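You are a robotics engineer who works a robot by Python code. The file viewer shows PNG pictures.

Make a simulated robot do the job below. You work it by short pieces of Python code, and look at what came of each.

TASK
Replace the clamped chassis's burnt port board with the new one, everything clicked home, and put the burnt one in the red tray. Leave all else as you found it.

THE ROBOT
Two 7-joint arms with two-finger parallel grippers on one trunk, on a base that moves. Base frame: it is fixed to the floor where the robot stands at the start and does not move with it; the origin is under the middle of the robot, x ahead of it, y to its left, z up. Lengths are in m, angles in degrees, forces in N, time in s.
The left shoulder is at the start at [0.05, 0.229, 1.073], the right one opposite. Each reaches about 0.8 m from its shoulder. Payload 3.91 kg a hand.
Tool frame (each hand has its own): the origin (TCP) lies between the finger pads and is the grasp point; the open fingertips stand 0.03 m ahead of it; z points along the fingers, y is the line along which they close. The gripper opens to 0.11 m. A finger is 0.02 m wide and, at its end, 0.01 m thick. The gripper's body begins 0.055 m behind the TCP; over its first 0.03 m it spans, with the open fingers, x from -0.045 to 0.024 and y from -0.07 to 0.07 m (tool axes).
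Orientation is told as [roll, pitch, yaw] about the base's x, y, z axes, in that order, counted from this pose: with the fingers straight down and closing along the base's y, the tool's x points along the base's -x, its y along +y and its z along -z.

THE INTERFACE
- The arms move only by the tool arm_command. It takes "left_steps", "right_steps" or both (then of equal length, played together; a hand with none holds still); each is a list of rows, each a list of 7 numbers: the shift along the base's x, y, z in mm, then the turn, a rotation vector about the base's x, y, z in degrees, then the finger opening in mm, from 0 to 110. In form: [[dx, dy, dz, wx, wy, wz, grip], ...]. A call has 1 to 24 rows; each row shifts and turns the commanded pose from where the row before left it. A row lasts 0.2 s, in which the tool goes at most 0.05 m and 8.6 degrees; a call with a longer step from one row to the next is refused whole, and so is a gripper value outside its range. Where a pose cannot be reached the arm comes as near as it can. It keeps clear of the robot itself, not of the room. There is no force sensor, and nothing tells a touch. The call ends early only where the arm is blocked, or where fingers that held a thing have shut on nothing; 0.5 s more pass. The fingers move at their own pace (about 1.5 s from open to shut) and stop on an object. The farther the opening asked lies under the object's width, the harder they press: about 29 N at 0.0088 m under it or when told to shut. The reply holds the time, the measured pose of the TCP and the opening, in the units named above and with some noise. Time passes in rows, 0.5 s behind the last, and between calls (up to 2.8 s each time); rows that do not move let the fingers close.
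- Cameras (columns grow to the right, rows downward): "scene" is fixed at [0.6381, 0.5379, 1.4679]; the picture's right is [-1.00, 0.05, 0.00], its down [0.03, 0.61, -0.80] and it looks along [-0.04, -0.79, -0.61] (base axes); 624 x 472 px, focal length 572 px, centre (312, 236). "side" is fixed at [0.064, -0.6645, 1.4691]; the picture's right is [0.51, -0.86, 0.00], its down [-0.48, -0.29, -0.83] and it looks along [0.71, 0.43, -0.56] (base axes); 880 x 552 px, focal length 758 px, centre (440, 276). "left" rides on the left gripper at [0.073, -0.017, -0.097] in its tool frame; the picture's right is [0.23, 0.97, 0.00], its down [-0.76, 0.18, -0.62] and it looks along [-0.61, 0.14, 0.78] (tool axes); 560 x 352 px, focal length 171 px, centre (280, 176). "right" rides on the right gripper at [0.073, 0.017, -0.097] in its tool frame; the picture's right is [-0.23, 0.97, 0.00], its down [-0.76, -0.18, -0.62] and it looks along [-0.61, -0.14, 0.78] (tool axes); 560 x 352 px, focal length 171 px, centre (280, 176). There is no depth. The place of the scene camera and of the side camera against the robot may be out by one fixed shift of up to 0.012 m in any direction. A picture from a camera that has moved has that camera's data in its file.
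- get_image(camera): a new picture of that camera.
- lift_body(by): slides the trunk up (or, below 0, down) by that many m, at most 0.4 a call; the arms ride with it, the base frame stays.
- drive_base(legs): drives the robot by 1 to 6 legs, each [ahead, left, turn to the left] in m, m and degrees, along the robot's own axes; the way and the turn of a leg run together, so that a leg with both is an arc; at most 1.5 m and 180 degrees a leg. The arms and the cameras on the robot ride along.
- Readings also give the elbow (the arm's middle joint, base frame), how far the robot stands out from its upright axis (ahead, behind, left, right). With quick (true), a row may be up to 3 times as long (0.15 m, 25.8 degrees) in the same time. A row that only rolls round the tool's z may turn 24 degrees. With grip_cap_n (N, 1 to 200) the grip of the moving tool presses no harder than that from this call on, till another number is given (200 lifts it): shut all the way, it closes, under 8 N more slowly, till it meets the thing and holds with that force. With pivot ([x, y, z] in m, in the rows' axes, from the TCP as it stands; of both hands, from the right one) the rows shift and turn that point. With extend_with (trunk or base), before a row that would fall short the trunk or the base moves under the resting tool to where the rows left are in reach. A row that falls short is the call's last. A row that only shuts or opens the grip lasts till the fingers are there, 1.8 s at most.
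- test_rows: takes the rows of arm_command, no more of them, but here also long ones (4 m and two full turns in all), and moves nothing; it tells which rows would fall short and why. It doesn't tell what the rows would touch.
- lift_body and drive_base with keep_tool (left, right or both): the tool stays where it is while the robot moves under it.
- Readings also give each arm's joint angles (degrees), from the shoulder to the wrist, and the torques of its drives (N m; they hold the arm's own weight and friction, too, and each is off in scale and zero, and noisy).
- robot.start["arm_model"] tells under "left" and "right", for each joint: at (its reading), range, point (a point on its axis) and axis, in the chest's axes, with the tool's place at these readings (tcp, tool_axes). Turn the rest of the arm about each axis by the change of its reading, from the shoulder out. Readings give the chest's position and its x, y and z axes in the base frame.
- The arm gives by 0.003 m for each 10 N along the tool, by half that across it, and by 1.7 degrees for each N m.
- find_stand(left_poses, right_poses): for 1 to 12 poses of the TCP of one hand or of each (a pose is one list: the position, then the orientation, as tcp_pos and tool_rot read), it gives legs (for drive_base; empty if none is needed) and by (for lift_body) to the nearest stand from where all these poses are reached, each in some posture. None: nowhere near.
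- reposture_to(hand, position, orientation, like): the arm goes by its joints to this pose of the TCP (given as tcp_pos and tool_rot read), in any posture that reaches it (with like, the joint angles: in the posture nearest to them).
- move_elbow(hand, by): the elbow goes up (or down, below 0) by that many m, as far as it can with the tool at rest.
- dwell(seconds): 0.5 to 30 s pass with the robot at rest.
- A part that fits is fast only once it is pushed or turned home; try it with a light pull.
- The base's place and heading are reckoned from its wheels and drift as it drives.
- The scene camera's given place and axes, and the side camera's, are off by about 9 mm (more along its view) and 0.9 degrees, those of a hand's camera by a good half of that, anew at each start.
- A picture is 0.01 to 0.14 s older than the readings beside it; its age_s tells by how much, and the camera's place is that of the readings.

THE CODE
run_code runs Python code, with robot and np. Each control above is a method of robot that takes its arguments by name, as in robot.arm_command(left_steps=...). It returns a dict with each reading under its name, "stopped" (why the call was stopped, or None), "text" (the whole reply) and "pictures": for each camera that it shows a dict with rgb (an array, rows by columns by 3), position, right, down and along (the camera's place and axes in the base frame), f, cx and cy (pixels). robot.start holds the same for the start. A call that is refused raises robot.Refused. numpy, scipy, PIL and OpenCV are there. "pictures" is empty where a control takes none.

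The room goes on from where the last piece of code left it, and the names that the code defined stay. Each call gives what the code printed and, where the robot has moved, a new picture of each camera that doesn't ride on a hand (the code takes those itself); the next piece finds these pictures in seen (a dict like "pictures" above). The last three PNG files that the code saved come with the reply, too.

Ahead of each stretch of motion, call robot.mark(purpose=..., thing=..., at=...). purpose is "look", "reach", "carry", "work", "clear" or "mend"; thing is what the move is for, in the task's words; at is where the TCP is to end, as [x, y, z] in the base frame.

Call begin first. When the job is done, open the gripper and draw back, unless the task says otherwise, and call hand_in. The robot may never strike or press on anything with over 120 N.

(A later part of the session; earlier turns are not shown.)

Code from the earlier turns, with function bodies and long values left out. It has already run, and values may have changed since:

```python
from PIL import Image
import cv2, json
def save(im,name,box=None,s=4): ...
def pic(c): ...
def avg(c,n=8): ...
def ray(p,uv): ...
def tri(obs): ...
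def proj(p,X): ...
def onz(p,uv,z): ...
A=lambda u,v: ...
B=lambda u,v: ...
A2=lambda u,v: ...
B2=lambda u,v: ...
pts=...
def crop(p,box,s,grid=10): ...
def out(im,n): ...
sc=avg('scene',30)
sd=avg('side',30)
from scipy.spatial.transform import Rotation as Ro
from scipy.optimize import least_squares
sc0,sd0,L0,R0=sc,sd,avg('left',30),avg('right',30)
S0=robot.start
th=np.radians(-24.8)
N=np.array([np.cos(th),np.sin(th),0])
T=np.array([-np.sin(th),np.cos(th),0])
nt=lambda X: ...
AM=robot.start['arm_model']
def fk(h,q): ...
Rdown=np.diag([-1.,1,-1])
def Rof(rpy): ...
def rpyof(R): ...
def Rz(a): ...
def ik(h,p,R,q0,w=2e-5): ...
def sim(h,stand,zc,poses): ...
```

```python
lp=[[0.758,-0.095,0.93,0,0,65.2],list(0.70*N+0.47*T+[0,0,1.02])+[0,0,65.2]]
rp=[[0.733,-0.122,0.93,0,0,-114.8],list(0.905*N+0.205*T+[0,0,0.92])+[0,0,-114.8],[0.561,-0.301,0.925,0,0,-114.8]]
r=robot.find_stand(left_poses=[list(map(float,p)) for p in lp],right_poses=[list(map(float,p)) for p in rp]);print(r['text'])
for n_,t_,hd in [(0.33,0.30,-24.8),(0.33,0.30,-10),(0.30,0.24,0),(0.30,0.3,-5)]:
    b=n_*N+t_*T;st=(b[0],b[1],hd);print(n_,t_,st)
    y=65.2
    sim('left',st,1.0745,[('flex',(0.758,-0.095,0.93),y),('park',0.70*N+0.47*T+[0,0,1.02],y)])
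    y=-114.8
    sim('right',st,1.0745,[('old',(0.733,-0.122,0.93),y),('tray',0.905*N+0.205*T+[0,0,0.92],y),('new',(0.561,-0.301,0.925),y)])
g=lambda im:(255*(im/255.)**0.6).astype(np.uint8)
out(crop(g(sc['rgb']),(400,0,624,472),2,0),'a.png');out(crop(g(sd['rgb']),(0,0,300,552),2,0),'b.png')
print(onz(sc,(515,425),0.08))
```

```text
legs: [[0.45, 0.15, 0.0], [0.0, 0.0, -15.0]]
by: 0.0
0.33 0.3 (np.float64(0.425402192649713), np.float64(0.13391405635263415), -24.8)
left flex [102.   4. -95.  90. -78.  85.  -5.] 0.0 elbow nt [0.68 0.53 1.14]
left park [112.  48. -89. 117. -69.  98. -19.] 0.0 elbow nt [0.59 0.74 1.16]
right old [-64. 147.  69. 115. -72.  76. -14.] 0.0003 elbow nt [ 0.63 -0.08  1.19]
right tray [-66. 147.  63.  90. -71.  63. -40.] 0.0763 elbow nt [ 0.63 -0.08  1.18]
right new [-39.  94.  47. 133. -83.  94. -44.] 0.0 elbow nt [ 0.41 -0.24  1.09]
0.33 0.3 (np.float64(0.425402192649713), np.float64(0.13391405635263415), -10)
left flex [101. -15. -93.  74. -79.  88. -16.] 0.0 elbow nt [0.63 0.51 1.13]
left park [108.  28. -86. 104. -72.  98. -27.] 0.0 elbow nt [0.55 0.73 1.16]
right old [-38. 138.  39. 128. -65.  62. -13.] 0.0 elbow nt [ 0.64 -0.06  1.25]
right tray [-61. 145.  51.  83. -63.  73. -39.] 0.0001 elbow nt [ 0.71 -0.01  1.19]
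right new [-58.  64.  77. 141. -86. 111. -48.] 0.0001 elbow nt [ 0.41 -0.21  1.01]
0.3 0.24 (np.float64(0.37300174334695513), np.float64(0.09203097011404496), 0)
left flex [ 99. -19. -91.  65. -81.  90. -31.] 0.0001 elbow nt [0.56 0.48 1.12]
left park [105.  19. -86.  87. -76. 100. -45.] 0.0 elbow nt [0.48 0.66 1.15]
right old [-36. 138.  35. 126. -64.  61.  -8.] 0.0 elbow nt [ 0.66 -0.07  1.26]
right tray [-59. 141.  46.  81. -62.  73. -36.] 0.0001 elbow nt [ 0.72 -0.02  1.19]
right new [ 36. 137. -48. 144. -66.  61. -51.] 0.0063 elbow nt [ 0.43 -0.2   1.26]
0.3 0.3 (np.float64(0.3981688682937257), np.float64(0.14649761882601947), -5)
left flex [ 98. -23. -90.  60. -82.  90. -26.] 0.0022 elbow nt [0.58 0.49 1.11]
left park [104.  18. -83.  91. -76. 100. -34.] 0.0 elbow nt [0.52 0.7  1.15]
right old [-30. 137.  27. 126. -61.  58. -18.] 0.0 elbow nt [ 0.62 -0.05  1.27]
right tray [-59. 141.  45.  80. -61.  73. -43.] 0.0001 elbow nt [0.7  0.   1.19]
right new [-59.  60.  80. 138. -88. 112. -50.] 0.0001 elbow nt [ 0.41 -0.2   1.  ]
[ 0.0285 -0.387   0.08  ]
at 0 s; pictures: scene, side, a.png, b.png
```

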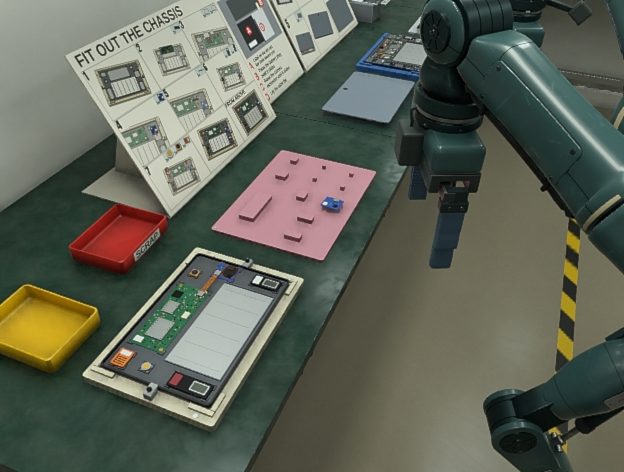

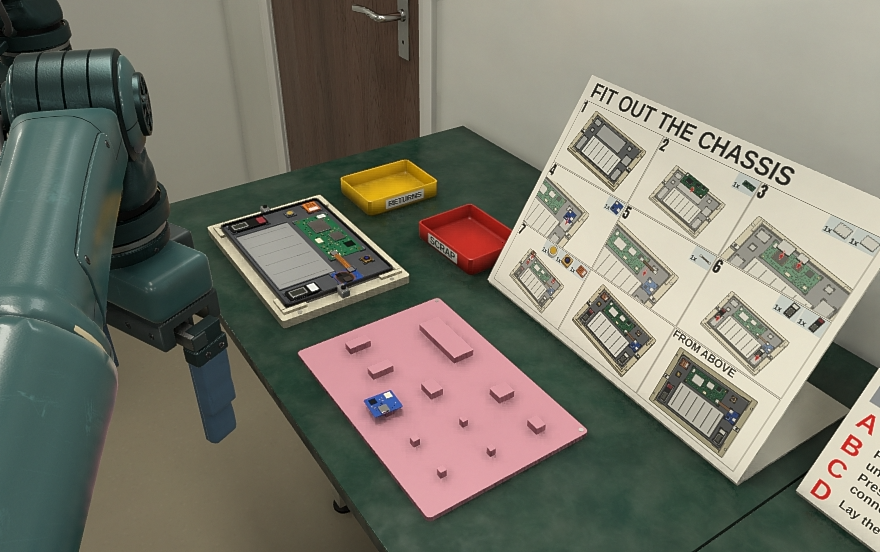

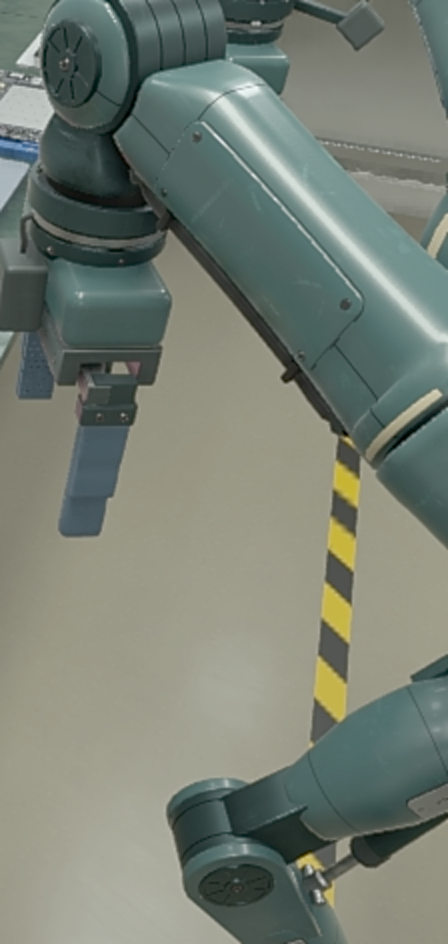

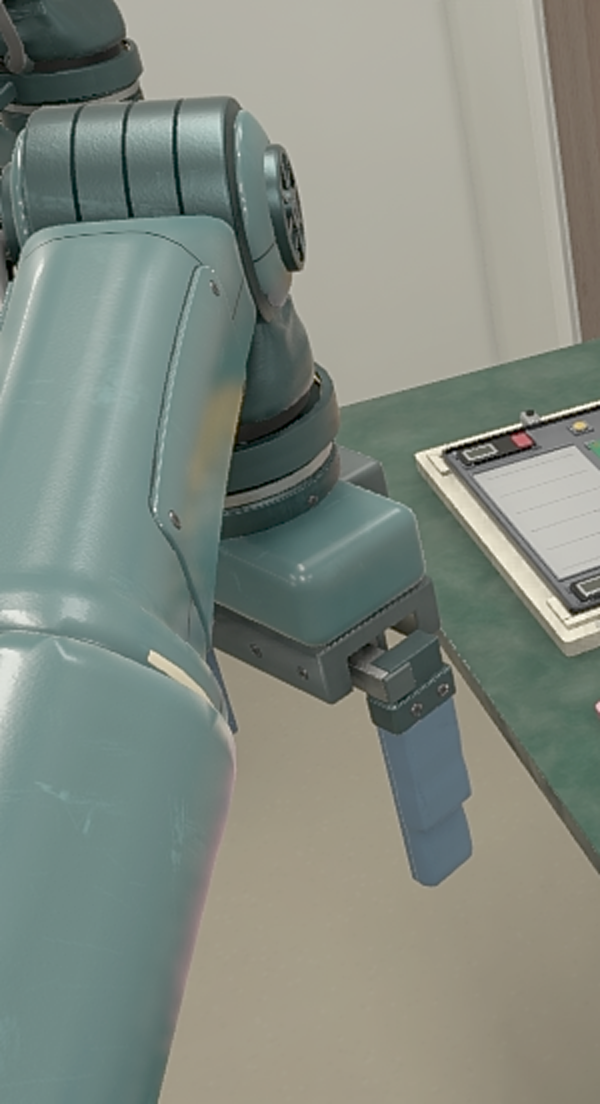

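```python
ps=[pic('left') for i in range(6)]
for p in ps: print(p['position'],p['along'],p['right'],p['f'],p['age_s'])
print(robot.get_image(camera='left').keys())
print(R0['position'],R0['right'],R0['down'],R0['along'],R0['f'])
print(tri([(sc,(510,412)),(R0,(312,12))]))
out(crop(L0,(0,0,320,220),4,20),'a.png');out(crop(R0,(210,140,470,250),5,20),'b.png')
out(crop(sc,(200,140,390,270),6,10),'c.png')
```

```text
[0.4057 0.0238 1.2089] [ 0.6052  0.1414 -0.7834] [-0.2282  0.9737 -0.0005] 170.9 0.044
[0.4057 0.0238 1.2089] [ 0.6052  0.1414 -0.7834] [-0.2282  0.9737 -0.0005] 170.9 0.044
[0.4057 0.0238 1.2089] [ 0.6052  0.1414 -0.7834] [-0.2282  0.9737 -0.0005] 170.9 0.044
[0.4057 0.0238 1.2089] [ 0.6052  0.1414 -0.7834] [-0.2282  0.9737 -0.0005] 170.9 0.044
[0.4057 0.0238 1.2089] [ 0.6052  0.1414 -0.7834] [-0.2282  0.9737 -0.0005] 170.9 0.044
[0.4057 0.0238 1.2089] [ 0.6052  0.1414 -0.7834] [-0.2282  0.9737 -0.0005] 170.9 0.044
dict_keys(['stopped', 'text', 'taken', 'pictures'])
[ 0.2272 -0.2713  1.2021] [0.2284 0.9736 0.0003] [ 0.7608 -0.1786  0.624 ] [ 0.6076 -0.1422 -0.7815] 170.9
(array([ 0.1905, -0.1608,  0.4627]), [np.float64(0.0065756902570339665), np.float64(0.006575690257034035)])
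at 0 s; pictures: a.png, b.png, c.png
```

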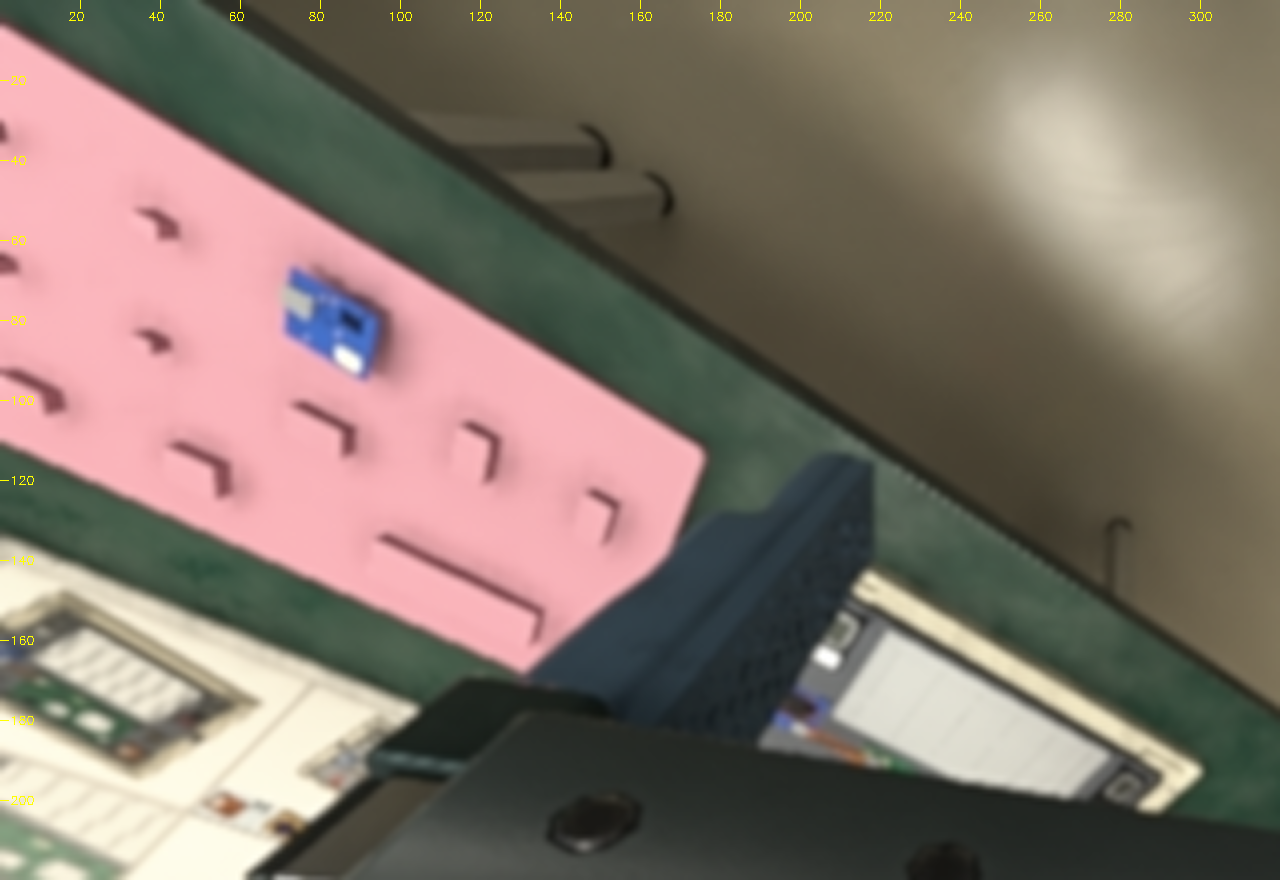

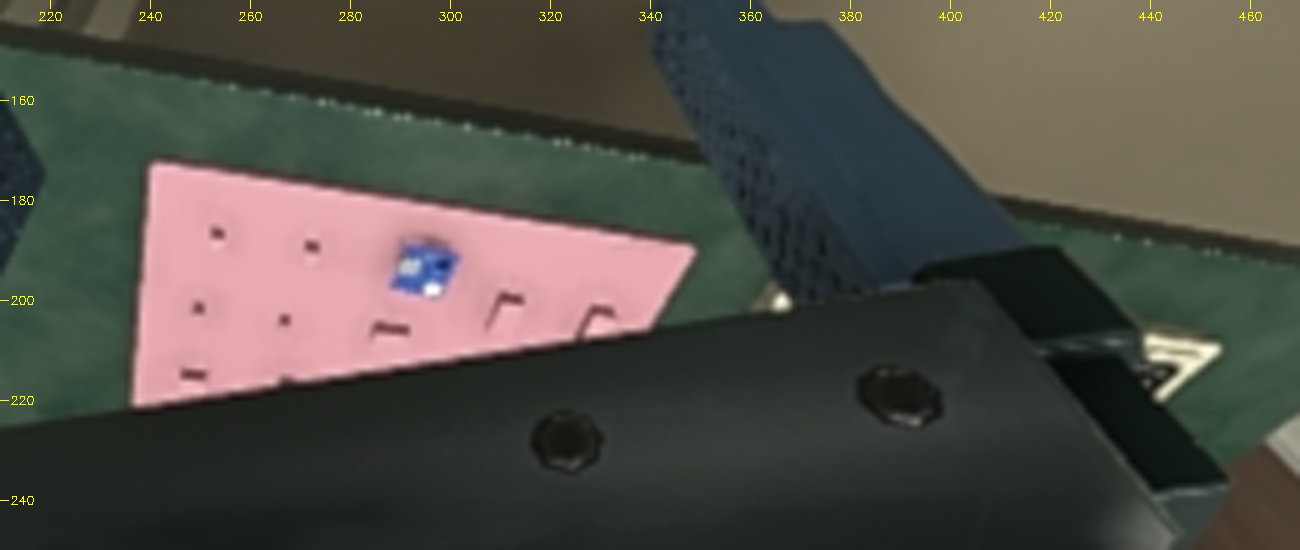

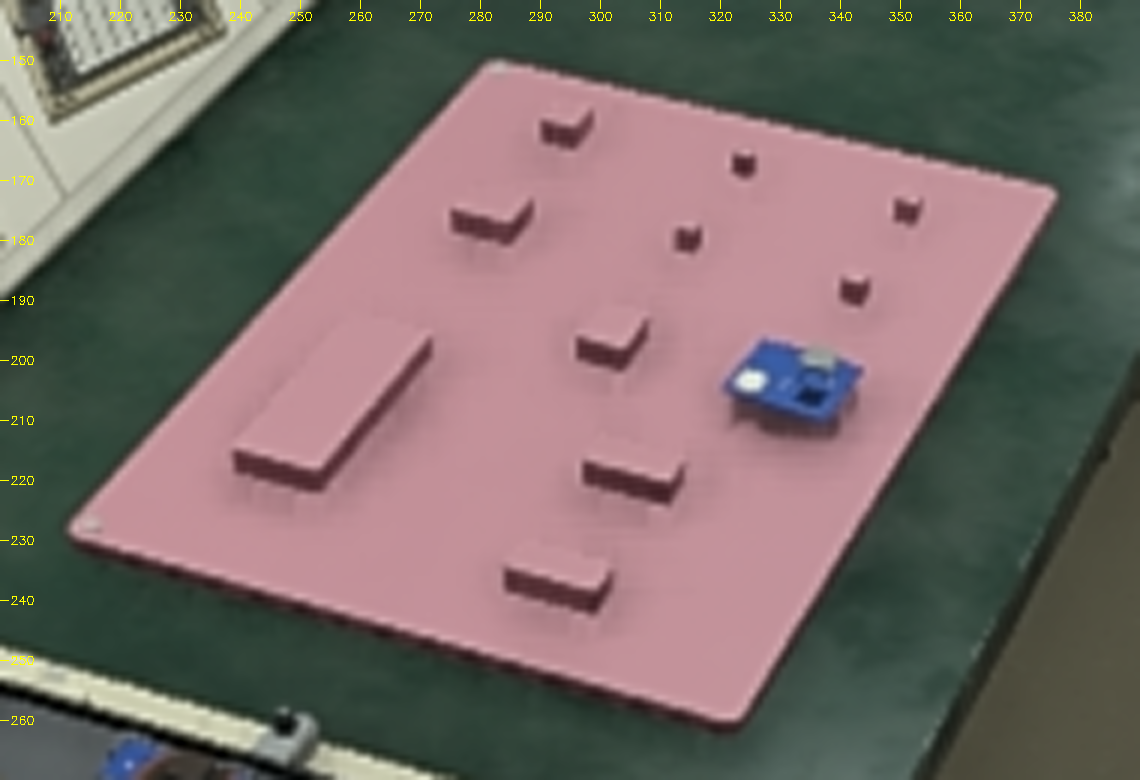

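```python
print(np.abs(ps[0]['rgb'].astype(int)-ps[1]['rgb']).mean())
C=lambda u,v:(200+u/6,140+v/6); Lq=lambda u,v:(u/4,v/4); Rq=lambda u,v:(210+u/5,140+v/5)
obs={k:{'sc':a,'sd':b} for k,(a,b) in pts.items()}
obs['newconn'].update(L=Lq(348,358),R=Rq(433,289))
obs['newusb'].update(L=Lq(297,301),R=Rq(408,269))
obs['newchip'].update(L=Lq(351,321),R=Rq(441,264))
obs['white'].update(L=Lq(828,658))
obs['matA']={'sc':C(1062,189),'sd':B2(553,921),'R':Rq(150,160)}
obs['matB']={'sc':C(491,57),'sd':B2(1196,563)}
obs['matC']={'sc':C(738,727),'sd':B2(27,248),'R':Rq(700,247),'L':Lq(709,451)}
obs['matD']={'sc':C(62,535),'sd':B2(593,27)}
obs['batNR']={'sc':A(816,273),'sd':B(399,550),'L':Lq(891,628)}
obs['batFR']={'sc':A(619,211),'sd':B(672,453),'L':Lq(833,717)}
obs['batNL']={'sc':A(597,599),'sd':B(184,289),'L':Lq(1116,757)}
obs['batFL']={'sc':A(379,519),'sd':B(439,213)}
for k,(a,b) in {'nearL':((121.5,262.5),(419.5,222)),'nearR':((165.5,216.5),(470.5,259.5)),'farL':((69,247),(469.5,204)),'sheetBL':((170,218.5),(487,280)),'sheetTL':((65,54.5),(592,74.5))}.items(): obs[k]={'sc':a,'sd':b}
def adj(p,x):
    q=dict(p);Rr=Ro.from_rotvec(np.radians(x[3:6])).as_matrix();q['position']=p['position']+x[:3]/1000
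    for k in ['right','down','along']: q[k]=Rr@p[k]
    return q
cams={'sc':sc0,'sd':sd0,'L':L0,'R':R0};ks=list(obs)
X0=np.array([tri([(cams[c],uv) for c,uv in obs[k].items()])[0] for k in ks])*1000
fixed=[('sc',np.array(S0['left_tcp_pos'])+[0,-0.055,-0.03],(417.3,199.5)),('sc',np.array(S0['left_tcp_pos'])+[0,0.064,-0.03],(439.7,268.5)),('sd',np.array(S0['right_tcp_pos'])+[0,-0.064,-0.03],(226,436.5))]
def res(x):
    cs={c:adj(p,x[6*i:6*i+6]) for i,(c,p) in enumerate(cams.items())};X=x[24:].reshape(-1,3)/1000;r=[]
    for k,P in zip(ks,X):
        for c,uv in obs[k].items(): r+=list((proj(cs[c],P)-uv)/0.4)
    for c,P,uv in fixed: r+=list((proj(cs[c],P)-uv)/1.5)
    D=dict(zip(ks,X))
    for a,b in [('matA','matB'),('matA','matC'),('matC','matD'),('batNR','batNL'),('batFR','batNR'),('batFL','batNL'),('white','red'),('clampL','clampR')]: r.append((D[a][2]-D[b][2])/0.0003)
    r+=list(x[:24]/np.array(([6]*3+[.6]*3)*2+([3]*3+[.35]*3)*2))
    return np.array(r)
s=least_squares(res,np.r_[np.zeros(24),X0.ravel()],loss='soft_l1')
print(s.x[:24].reshape(4,6),np.sqrt(np.mean(s.fun**2)),np.abs(s.fun).max())
W0=dict(zip(ks,s.x[24:].reshape(-1,3)/1000))
for k in ks: print(k,W0[k],nt(W0[k]))
camx0=s.x[:24].reshape(4,6)
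```

```text
1.5579782196969696
[[-0.8052 -1.3286 -0.5751  1.2508  1.3623  0.0569]
 [-1.7556 -9.6931 -3.5581 -0.387   0.5706  0.7759]
 [12.5424 -3.8075 -1.4564 -0.1917 -0.0633 -0.2045]
 [-2.8005  3.4377  1.1659  0.1661  0.0848  0.1485]] 0.6291196630958252 4.180804748336468
cam [ 0.7718 -0.1162  0.8803] [0.7493 0.2183 0.8803]
coin [0.8127 0.061  0.88  ] [0.7122 0.3962 0.88  ]
plugM [ 0.7578 -0.0697  0.8797] [0.7171 0.2546 0.8797]
plugP [ 0.7377 -0.1146  0.8803] [0.7177 0.2054 0.8803]
white [ 0.6764 -0.0962  0.88  ] [0.6543 0.1963 0.88  ]
red [0.7722 0.0827 0.88  ] [0.6663 0.3989 0.88  ]
clampR [ 0.6931 -0.1364  0.8848] [0.6864 0.1669 0.8848]
clampL [0.8013 0.1007 0.8849] [0.6852 0.4276 0.8849]
conn [ 0.7744 -0.0279  0.8788] [0.7147 0.2995 0.8788]
conn2 [0.8318 0.0147 0.8794] [0.7489 0.3622 0.8794]
chip [ 0.7915 -0.0705  0.8786] [0.748  0.268  0.8786]
newconn [ 0.5619 -0.2989  0.8766] [ 0.6355 -0.0356  0.8766]
newusb [ 0.5412 -0.3082  0.8783] [ 0.6206 -0.0527  0.8783]
newchip [ 0.5446 -0.2906  0.8771] [ 0.6162 -0.0354  0.8771]
matA [ 0.4506 -0.4224  0.8656] [ 0.5862 -0.1945  0.8656]
matB [ 0.6389 -0.508   0.8657] [ 0.793  -0.1932  0.8657]
matC [ 0.5741 -0.1544  0.8656] [0.5859 0.1006 0.8656]
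matD [ 0.7617 -0.241   0.8656] [0.7925 0.1007 0.8656]
batNR [ 0.6513 -0.061   0.8766] [0.6168 0.2178 0.8766]
batFR [ 0.7254 -0.0949  0.8767] [0.6983 0.2181 0.8767]
batNL [0.7189 0.0827 0.8765] [0.618  0.3766 0.8765]
batFL [0.7921 0.0483 0.8764] [0.6988 0.3761 0.8764]
nearL [ 0.8838 -0.1323  0.8869] [0.8578 0.2506 0.8869]
nearR [ 0.8352 -0.2485  0.8871] [0.8624 0.1248 0.8871]
farL [ 0.9718 -0.1689  0.8874] [0.9531 0.2543 0.8874]
sheetBL [ 0.8349 -0.2758  0.8626] [0.8736 0.0999 0.8626]
sheetTL [ 0.9709 -0.3438  1.1279] [1.0255 0.0951 1.1279]
at 0 s; pictures: none, as the robot has not moved
```

```python
def P(n,t,z): return n*N+t*T+np.array([0,0,z])
def marg(h,stand,zc,p,yaw,q0):
    Rb=Rz(stand[2]);c=np.array([stand[0],stand[1],zc])
    q,e=ik(h,Rb.T@(p-c),Rb.T@Rof([0,0,yaw]),np.array(q0,float),w=2e-6)
    rg=np.array(AM[h]['range']);return round(float(np.minimum(q-rg[:,0],rg[:,1]-q).min()),1),round(float(e*1000),1)
for zc in (1.0745,):
 for n_,t_,hd in [(0.32,0.28,-12),(0.32,0.31,-12),(0.32,0.28,-8),(0.31,0.28,-5),(0.34,0.32,-15),(0.33,0.31,-12),(0.30,0.26,-2)]:
    b=n_*N+t_*T;st=(b[0],b[1],hd)
    print(n_,t_,hd,marg('left',st,zc,P(.717,.23,.905),65.2,[101,-5,-93,74,-79,88,-16]),
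      marg('right',st,zc,P(.707,.195,.905),-114.8,[-38,138,39,128,-65,62,-13]),marg('right',st,zc,P(.707,.195,.97),-114.8,[-38,138,39,128,-65,62,-13]),
      marg('right',st,zc,P(.9,.19,.90),-114.8,[-61,145,51,83,-63,73,-39]),marg('right',st,zc,P(.9,.19,.96),-114.8,[-61,145,51,83,-63,73,-39]),
      marg('right',st,zc,P(.626,-.043,.905),-114.8,[-40,90,50,138,-86,100,-48]))
```

```text
0.32 0.28 -12 (14.2, 0.0) (10.0, 0.0) (10.0, 0.0) (0.0, 5.9) (0.0, 0.2) (1.7, 0.1)
0.32 0.31 -12 (8.8, 0.0) (10.0, 0.0) (10.0, 0.0) (0.9, 0.1) (2.6, 0.1) (4.9, 0.1)
0.32 0.28 -8 (9.5, 0.0) (10.0, 0.0) (10.0, 0.0) (2.9, 0.1) (4.9, 0.1) (0.0, 0.4)
0.31 0.28 -5 (5.1, 0.1) (11.4, 0.0) (13.3, 0.0) (6.0, 0.1) (8.2, 0.0) (0.5, 0.1)
0.34 0.32 -15 (11.3, 0.0) (10.0, 0.0) (10.0, 0.0) (0.1, 0.1) (1.8, 0.1) (4.0, 0.1)
0.33 0.31 -12 (9.4, 0.0) (10.0, 0.0) (10.2, 0.0) (2.0, 0.1) (3.9, 0.1) (3.2, 0.1)
0.3 0.26 -2 (4.0, 0.1) (11.4, 0.0) (13.1, 0.0) (6.7, 0.0) (9.0, 0.0) (0.0, 3.4)
at 0 s; pictures: none, as the robot has not moved
```

```python
b=P(0.31,0.26,0);a=np.radians(-24.8)
V=np.array([[np.sin(a)/a,-(1-np.cos(a))/a],[(1-np.cos(a))/a,np.sin(a)/a]])
u=np.linalg.solve(V,b[:2]);print(u)
robot.mark(purpose='reach',thing='flex cable on the burnt port board',at=[float(v) for v in P(0.788,0.301,1.111)])
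last=robot.drive_base(legs=[[float(u[0]),float(u[1]),-24.8]]);print(last['text'])
views={}
def snap(name,cs=('left','right','scene','side'),n=12):
    views[name]={'st':{k:v for k,v in last.items() if k!='pictures'},**{c:avg(c,n) for c in cs}}
    return views[name]
v=snap('v1')
out(crop(v['left'],(0,0,560,260),3,20),'a.png');out(crop(v['right'],(0,0,560,260),3,20),'b.png')
```

```text
[0.3614 0.1888]
clock: 2.6
left_tcp_pos: [0.8465, -0.0486, 1.1123]
left_tool_rot: [0.0, 0.1, -24.1]
left_gripper_width: 0.1097
left_joint angles: [112.0, 13.2, -80.1, 70.8, -73.5, 110.5, -117.5]
left_joint torques: [12.64, 1.99, 5.86, -1.35, 0.01, -0.29, 0.3]
left_elbow: [0.8108, 0.2307, 1.1883]
right_tcp_pos: [0.5502, -0.2767, 1.1045]
right_tool_rot: [0.0, -0.1, -24.0]
right_gripper_width: 0.11
right_joint angles: [-4.5, 121.6, 36.8, 120.1, -47.1, 97.0, -135.2]
right_joint torques: [5.55, 6.1, 3.68, -5.0, 0.0, -0.06, 0.03]
right_elbow: [0.267, -0.371, 1.2426]
trunk travel left (down, up): [-0.293, 0.21]
robot x, y, heading: [0.3951, 0.1107, -24.1]
stands out: [0.524, 0.295, 0.347, 0.561]
chest position: [0.3927, 0.1086, 1.0723]
chest axes: [[0.9136, -0.4067, 0.0005], [0.4067, 0.9136, 0.0002], [-0.0006, 0.0, 1.0]]
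at 3 s; pictures: scene, side, a.png, b.png
```

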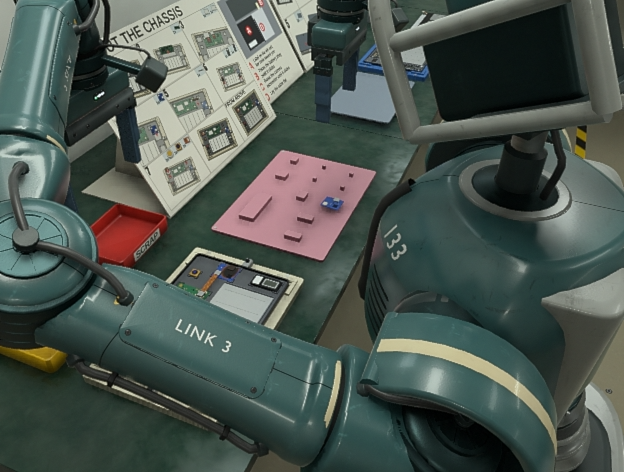

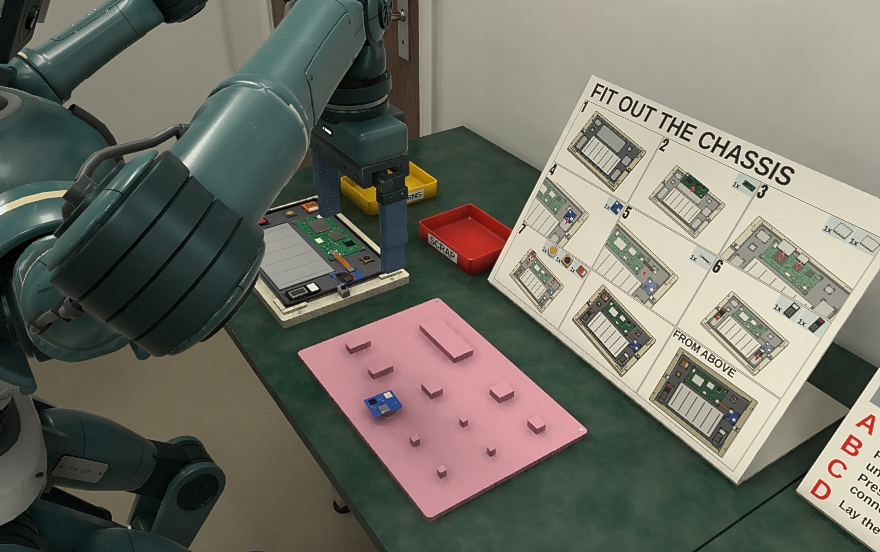

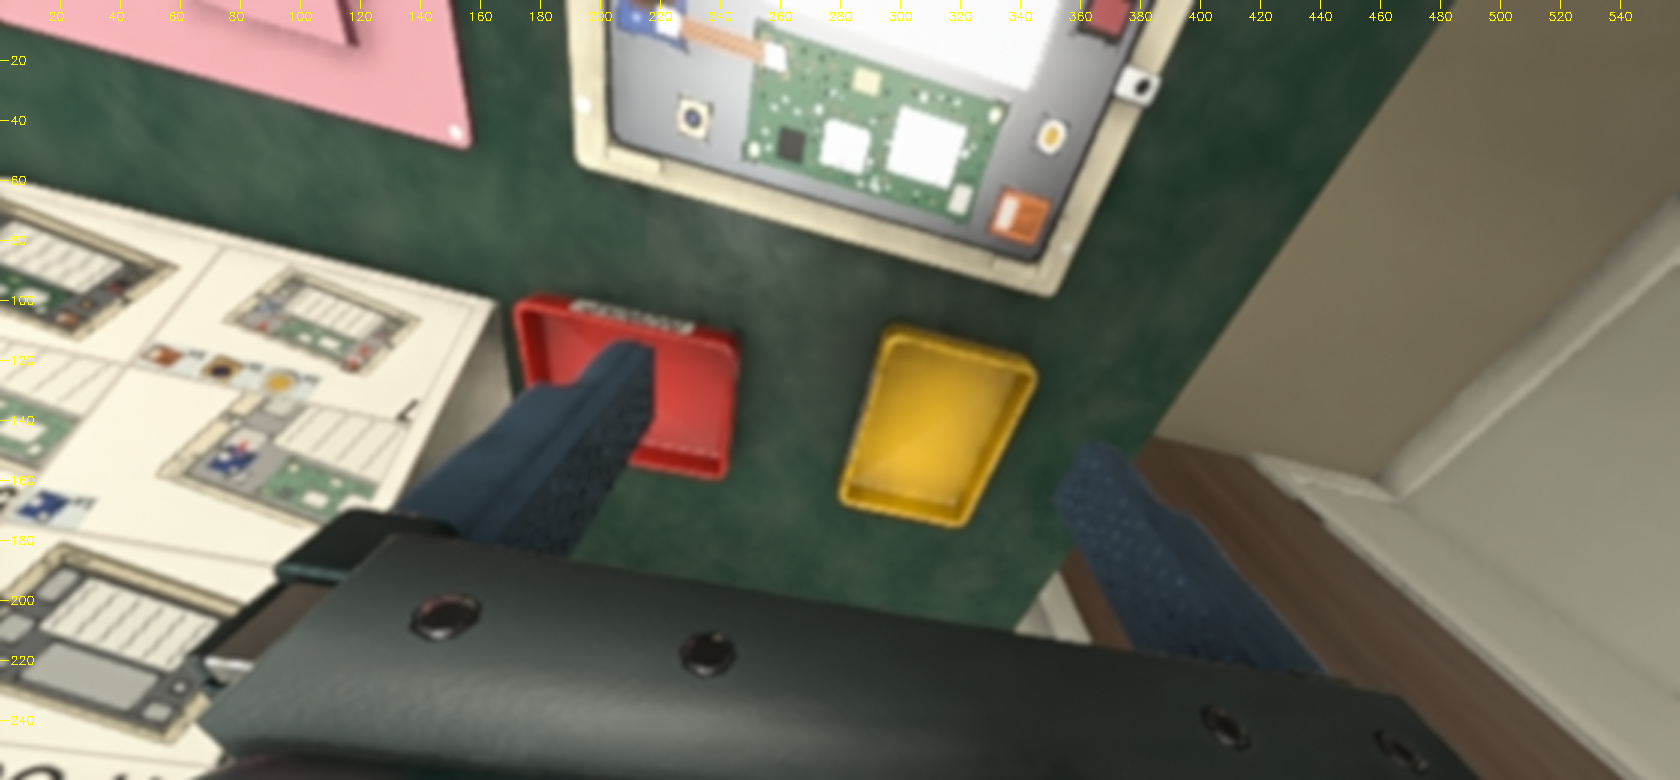

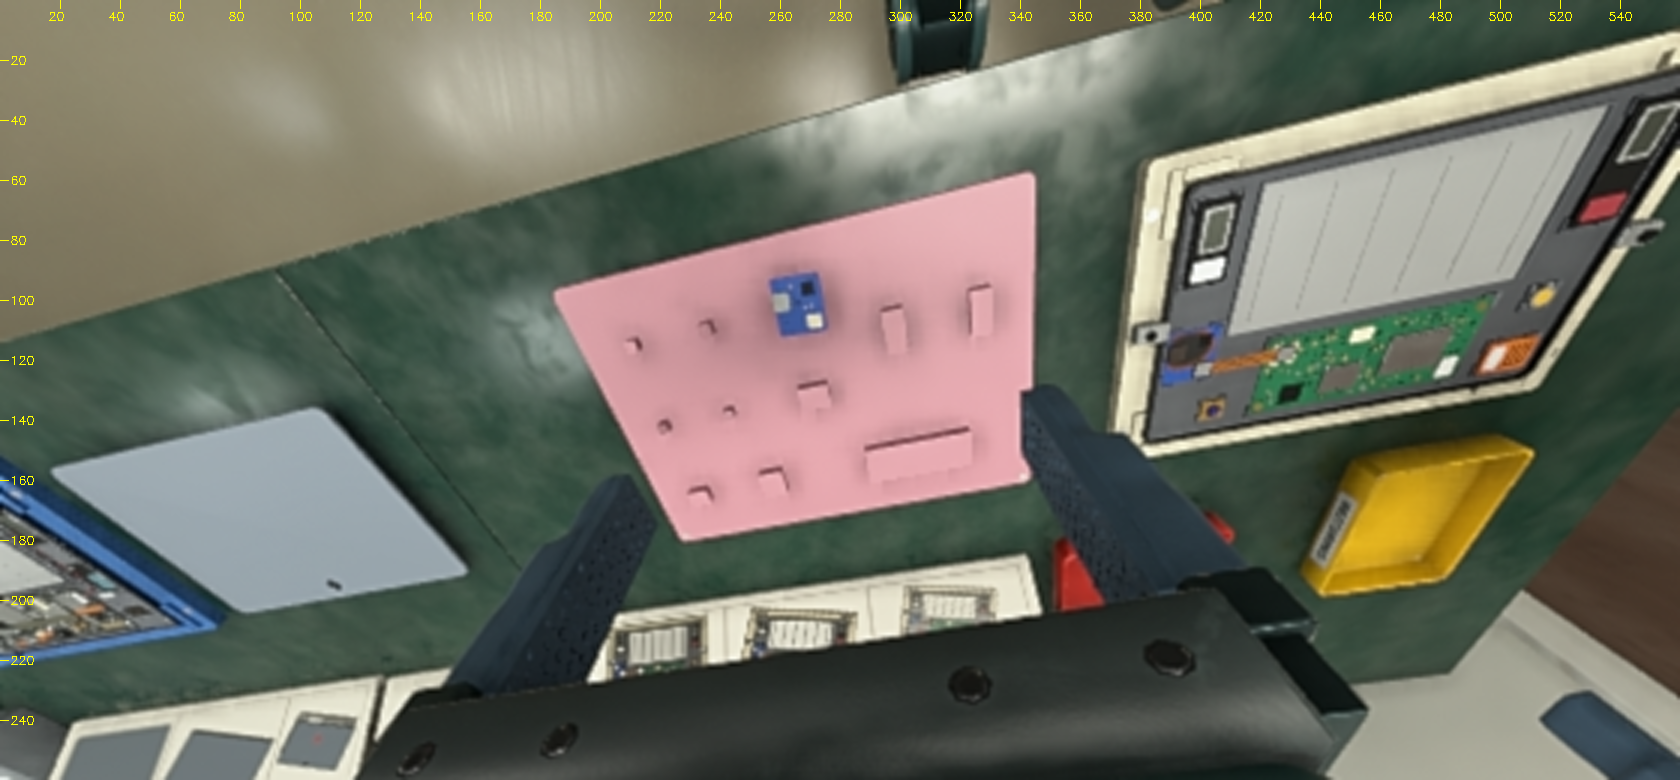

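```python
cmd={h:{'p':np.array(last[h+'_tcp_pos'],float),'R':Rof([0,0,-24.1]),'g':110.} for h in ('left','right')}
log=[]
def rows_to(h,wps,vmax=0.035,wmax=7.0,nmin=3,ease=True):
    # wps: list of (p,R or None,g or None); smooth path through them
    c=cmd[h];Ps=[c['p']];Rs=[c['R']];Gs=[c['g']]
    for p,R,g in wps:
        Ps.append(np.array(p,float));Rs.append(Rs[-1] if R is None else R);Gs.append(Gs[-1] if g is None else g)
    rv=[Ro.from_matrix(Rs[i+1]@Rs[i].T).as_rotvec() for i in range(len(wps))]
    Ls=np.array([max(np.linalg.norm(Ps[i+1]-Ps[i])/vmax,np.degrees(np.linalg.norm(rv[i]))/wmax,1e-6) for i in range(len(wps))]);cum=np.r_[0,np.cumsum(Ls)]
    n=max(nmin,int(np.ceil(cum[-1]+(1.6 if ease else 0))))
    w=np.ones(n)
    if ease and n>=3:
        w[0]=w[-1]=.4
        if n>=5:w[1]=w[-2]=.8
    S=np.cumsum(w)/w.sum()*cum[-1];rows=[];p0,R0_=Ps[0],Rs[0]
    for s_ in S:
        i=min(np.searchsorted(cum,s_-1e-9)-1,len(wps)-1);i=max(i,0);f=min(1,(s_-cum[i])/Ls[i])
        p=Ps[i]+(Ps[i+1]-Ps[i])*f;R=Ro.from_rotvec(rv[i]*f).as_matrix()@Rs[i]
        rows.append([float(x) for x in np.r_[(p-p0)*1000,np.degrees(Ro.from_matrix(R@R0_.T).as_rotvec()),Gs[i+1]]]);p0,R0_=p,R
    return rows,{'p':Ps[-1],'R':Rs[-1],'g':Gs[-1]}
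def fkw(h,st):
    p,R,_=fk(h,st[h+'_joint angles']);return p,R
def rep(h):
    p=np.array(last[h+'_tcp_pos']);f,Rf=fkw(h,last)
    print(h,'cmd',nt(cmd[h]['p'])*1000,'read',(nt(p)*1000).round(1),last[h+'_tool_rot'],'w',last[h+'_gripper_width'],'fk',(f*1000).round(1),rpyof(Rf).round(2),'\n  q',last[h+'_joint angles'],'tq',last[h+'_joint torques'],'chest',last['chest position'],last['trunk travel left (down, up)'],'stopped',last['stopped'])
def go(h,wps,cap=None,extra=0,**k):
    global last
    rows,new=rows_to(h,wps,**k);rows+=[[0,0,0,0,0,0,float(new['g'])]]*extra
    kw={h+'_steps':rows}
    if cap: kw['grip_cap_n']=cap
    last=robot.arm_command(**kw);cmd[h]=new
    log.append((h,dict(new),{k:v for k,v in last.items() if k!='pictures'}));rep(h)
    if last['stopped']: print(last['text'])
def grip(h,g,cap=None,extra=0):
    go(h,[(cmd[h]['p'],None,g)],cap=cap,nmin=1,ease=False,extra=extra)
def mark(pu,th_,at): robot.mark(purpose=pu,thing=th_,at=[float(x) for x in at])
def snap(name,cs=('left','right','scene','side'),n=12):
    views[name]={'st':{k:v for k,v in last.items() if k!='pictures'},'cmd':{h:dict(cmd[h]) for h in cmd},**{c:avg(c,n) for c in cs}}
    return views[name]
views['v1']['cmd']={h:dict(cmd[h]) for h in cmd}
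for k,uv in {'plugP':(668/3,21/3),'plugM':(774/3,56/3),'cam':(693/3,118/3)}.items(): print(k,nt(onz(v['left'],uv,0.88)),nt(W0[k]))
for k,uv in {'plugP':(1203/3,370/3),'plugM':(1287/3,355/3),'newconn':(814/3,321/3)}.items(): print(k,nt(onz(v['right'],uv,0.88)),nt(W0[k]))
tg=P(0.715,0.245,0.99)
rows,_=rows_to('left',[(tg,Rof([0,0,65.2]),40)])
t=robot.test_rows(left_steps=rows);print(t['text'])
mark('reach','flex cable on the burnt port board',tg)
go('left',[(tg,Rof([0,0,65.2]),40)])
v=snap('v2')
out(crop(v['left'],(120,0,440,220),5,20),'a.png')
```

```text
plugP [0.7011 0.2089 0.88  ] [0.7177 0.2054 0.8803]
plugM [0.7012 0.258  0.88  ] [0.7171 0.2546 0.8797]
cam [0.7336 0.2224 0.88  ] [0.7493 0.2183 0.8803]
plugP [0.7185 0.1974 0.88  ] [0.7177 0.2054 0.8803]
plugM [0.7194 0.2474 0.88  ] [0.7171 0.2546 0.8797]
newconn [ 0.6349 -0.0407  0.88  ] [ 0.6355 -0.0356  0.8766]
every row is in reach
left cmd [715. 245. 990.] read [716.5 247.  991. ] [-0.1, 0.0, 65.0] w 0.0398 fk [403.8 -23.6 -84. ] [-0.23  0.01 89.25] 
  q [114.8, 10.8, -99.3, 93.6, -66.1, 84.5, -11.1] tq [11.36, 1.91, 5.87, -2.61, 0.03, -0.27, 0.2] chest [0.394, 0.11, 1.075] [-0.293, 0.21] stopped None
at 6 s; pictures: scene, side, a.png
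```

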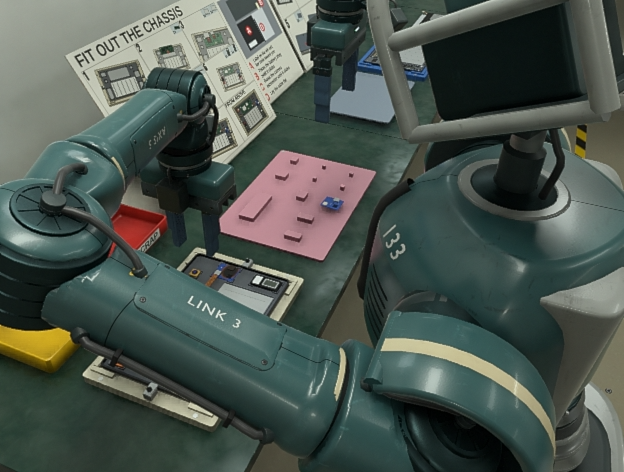

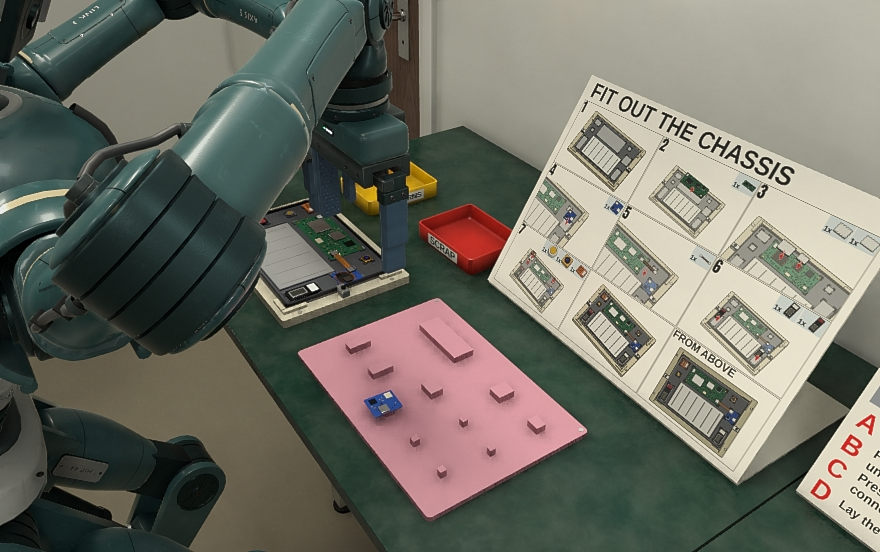

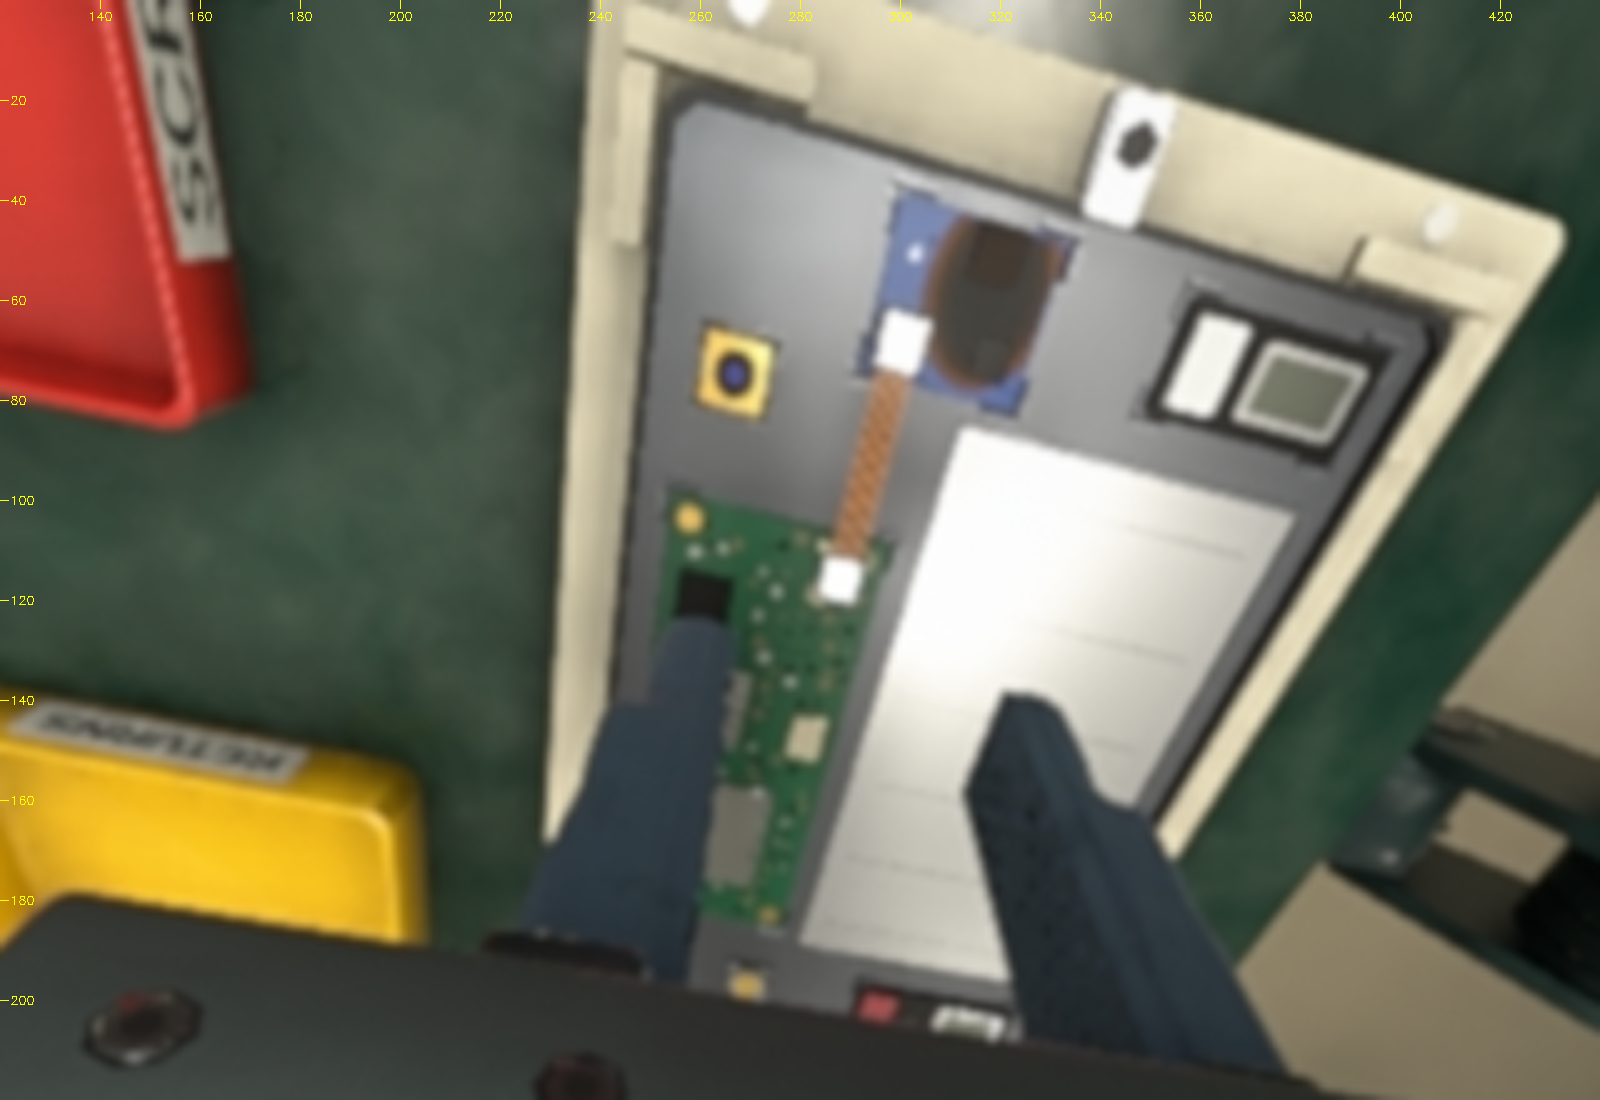

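```python
gm=lambda p:(255*(p['rgb']/255.)**0.6).astype(np.uint8)
v1,v2=views['v1'],views['v2']
out(np.vstack([np.hstack([crop(gm(v1['left']),(185,100,235,150),12),crop(gm(L0),(340,135,390,185),12)]),np.hstack([crop(gm(v2['left']),(235,110,285,160),12),crop(gm(v2['left']),(300,125,350,175),12)])]),'a.png')
out(np.hstack([crop(gm(v1['right']),(180,145,230,195),12),crop(gm(R0),(325,115,375,165),12)]),'b.png')
out(np.vstack([np.hstack([crop(gm(v2['scene']),(165,210,225,260),12),crop(gm(v2['scene']),(305,80,365,130),12)]),np.hstack([crop(gm(v2['side']),(295,180,355,230),12),crop(gm(v2['side']),(360,235,420,285),12)])]),'c.png')
```

```text
at 6 s; pictures: a.png, b.png, c.png
```

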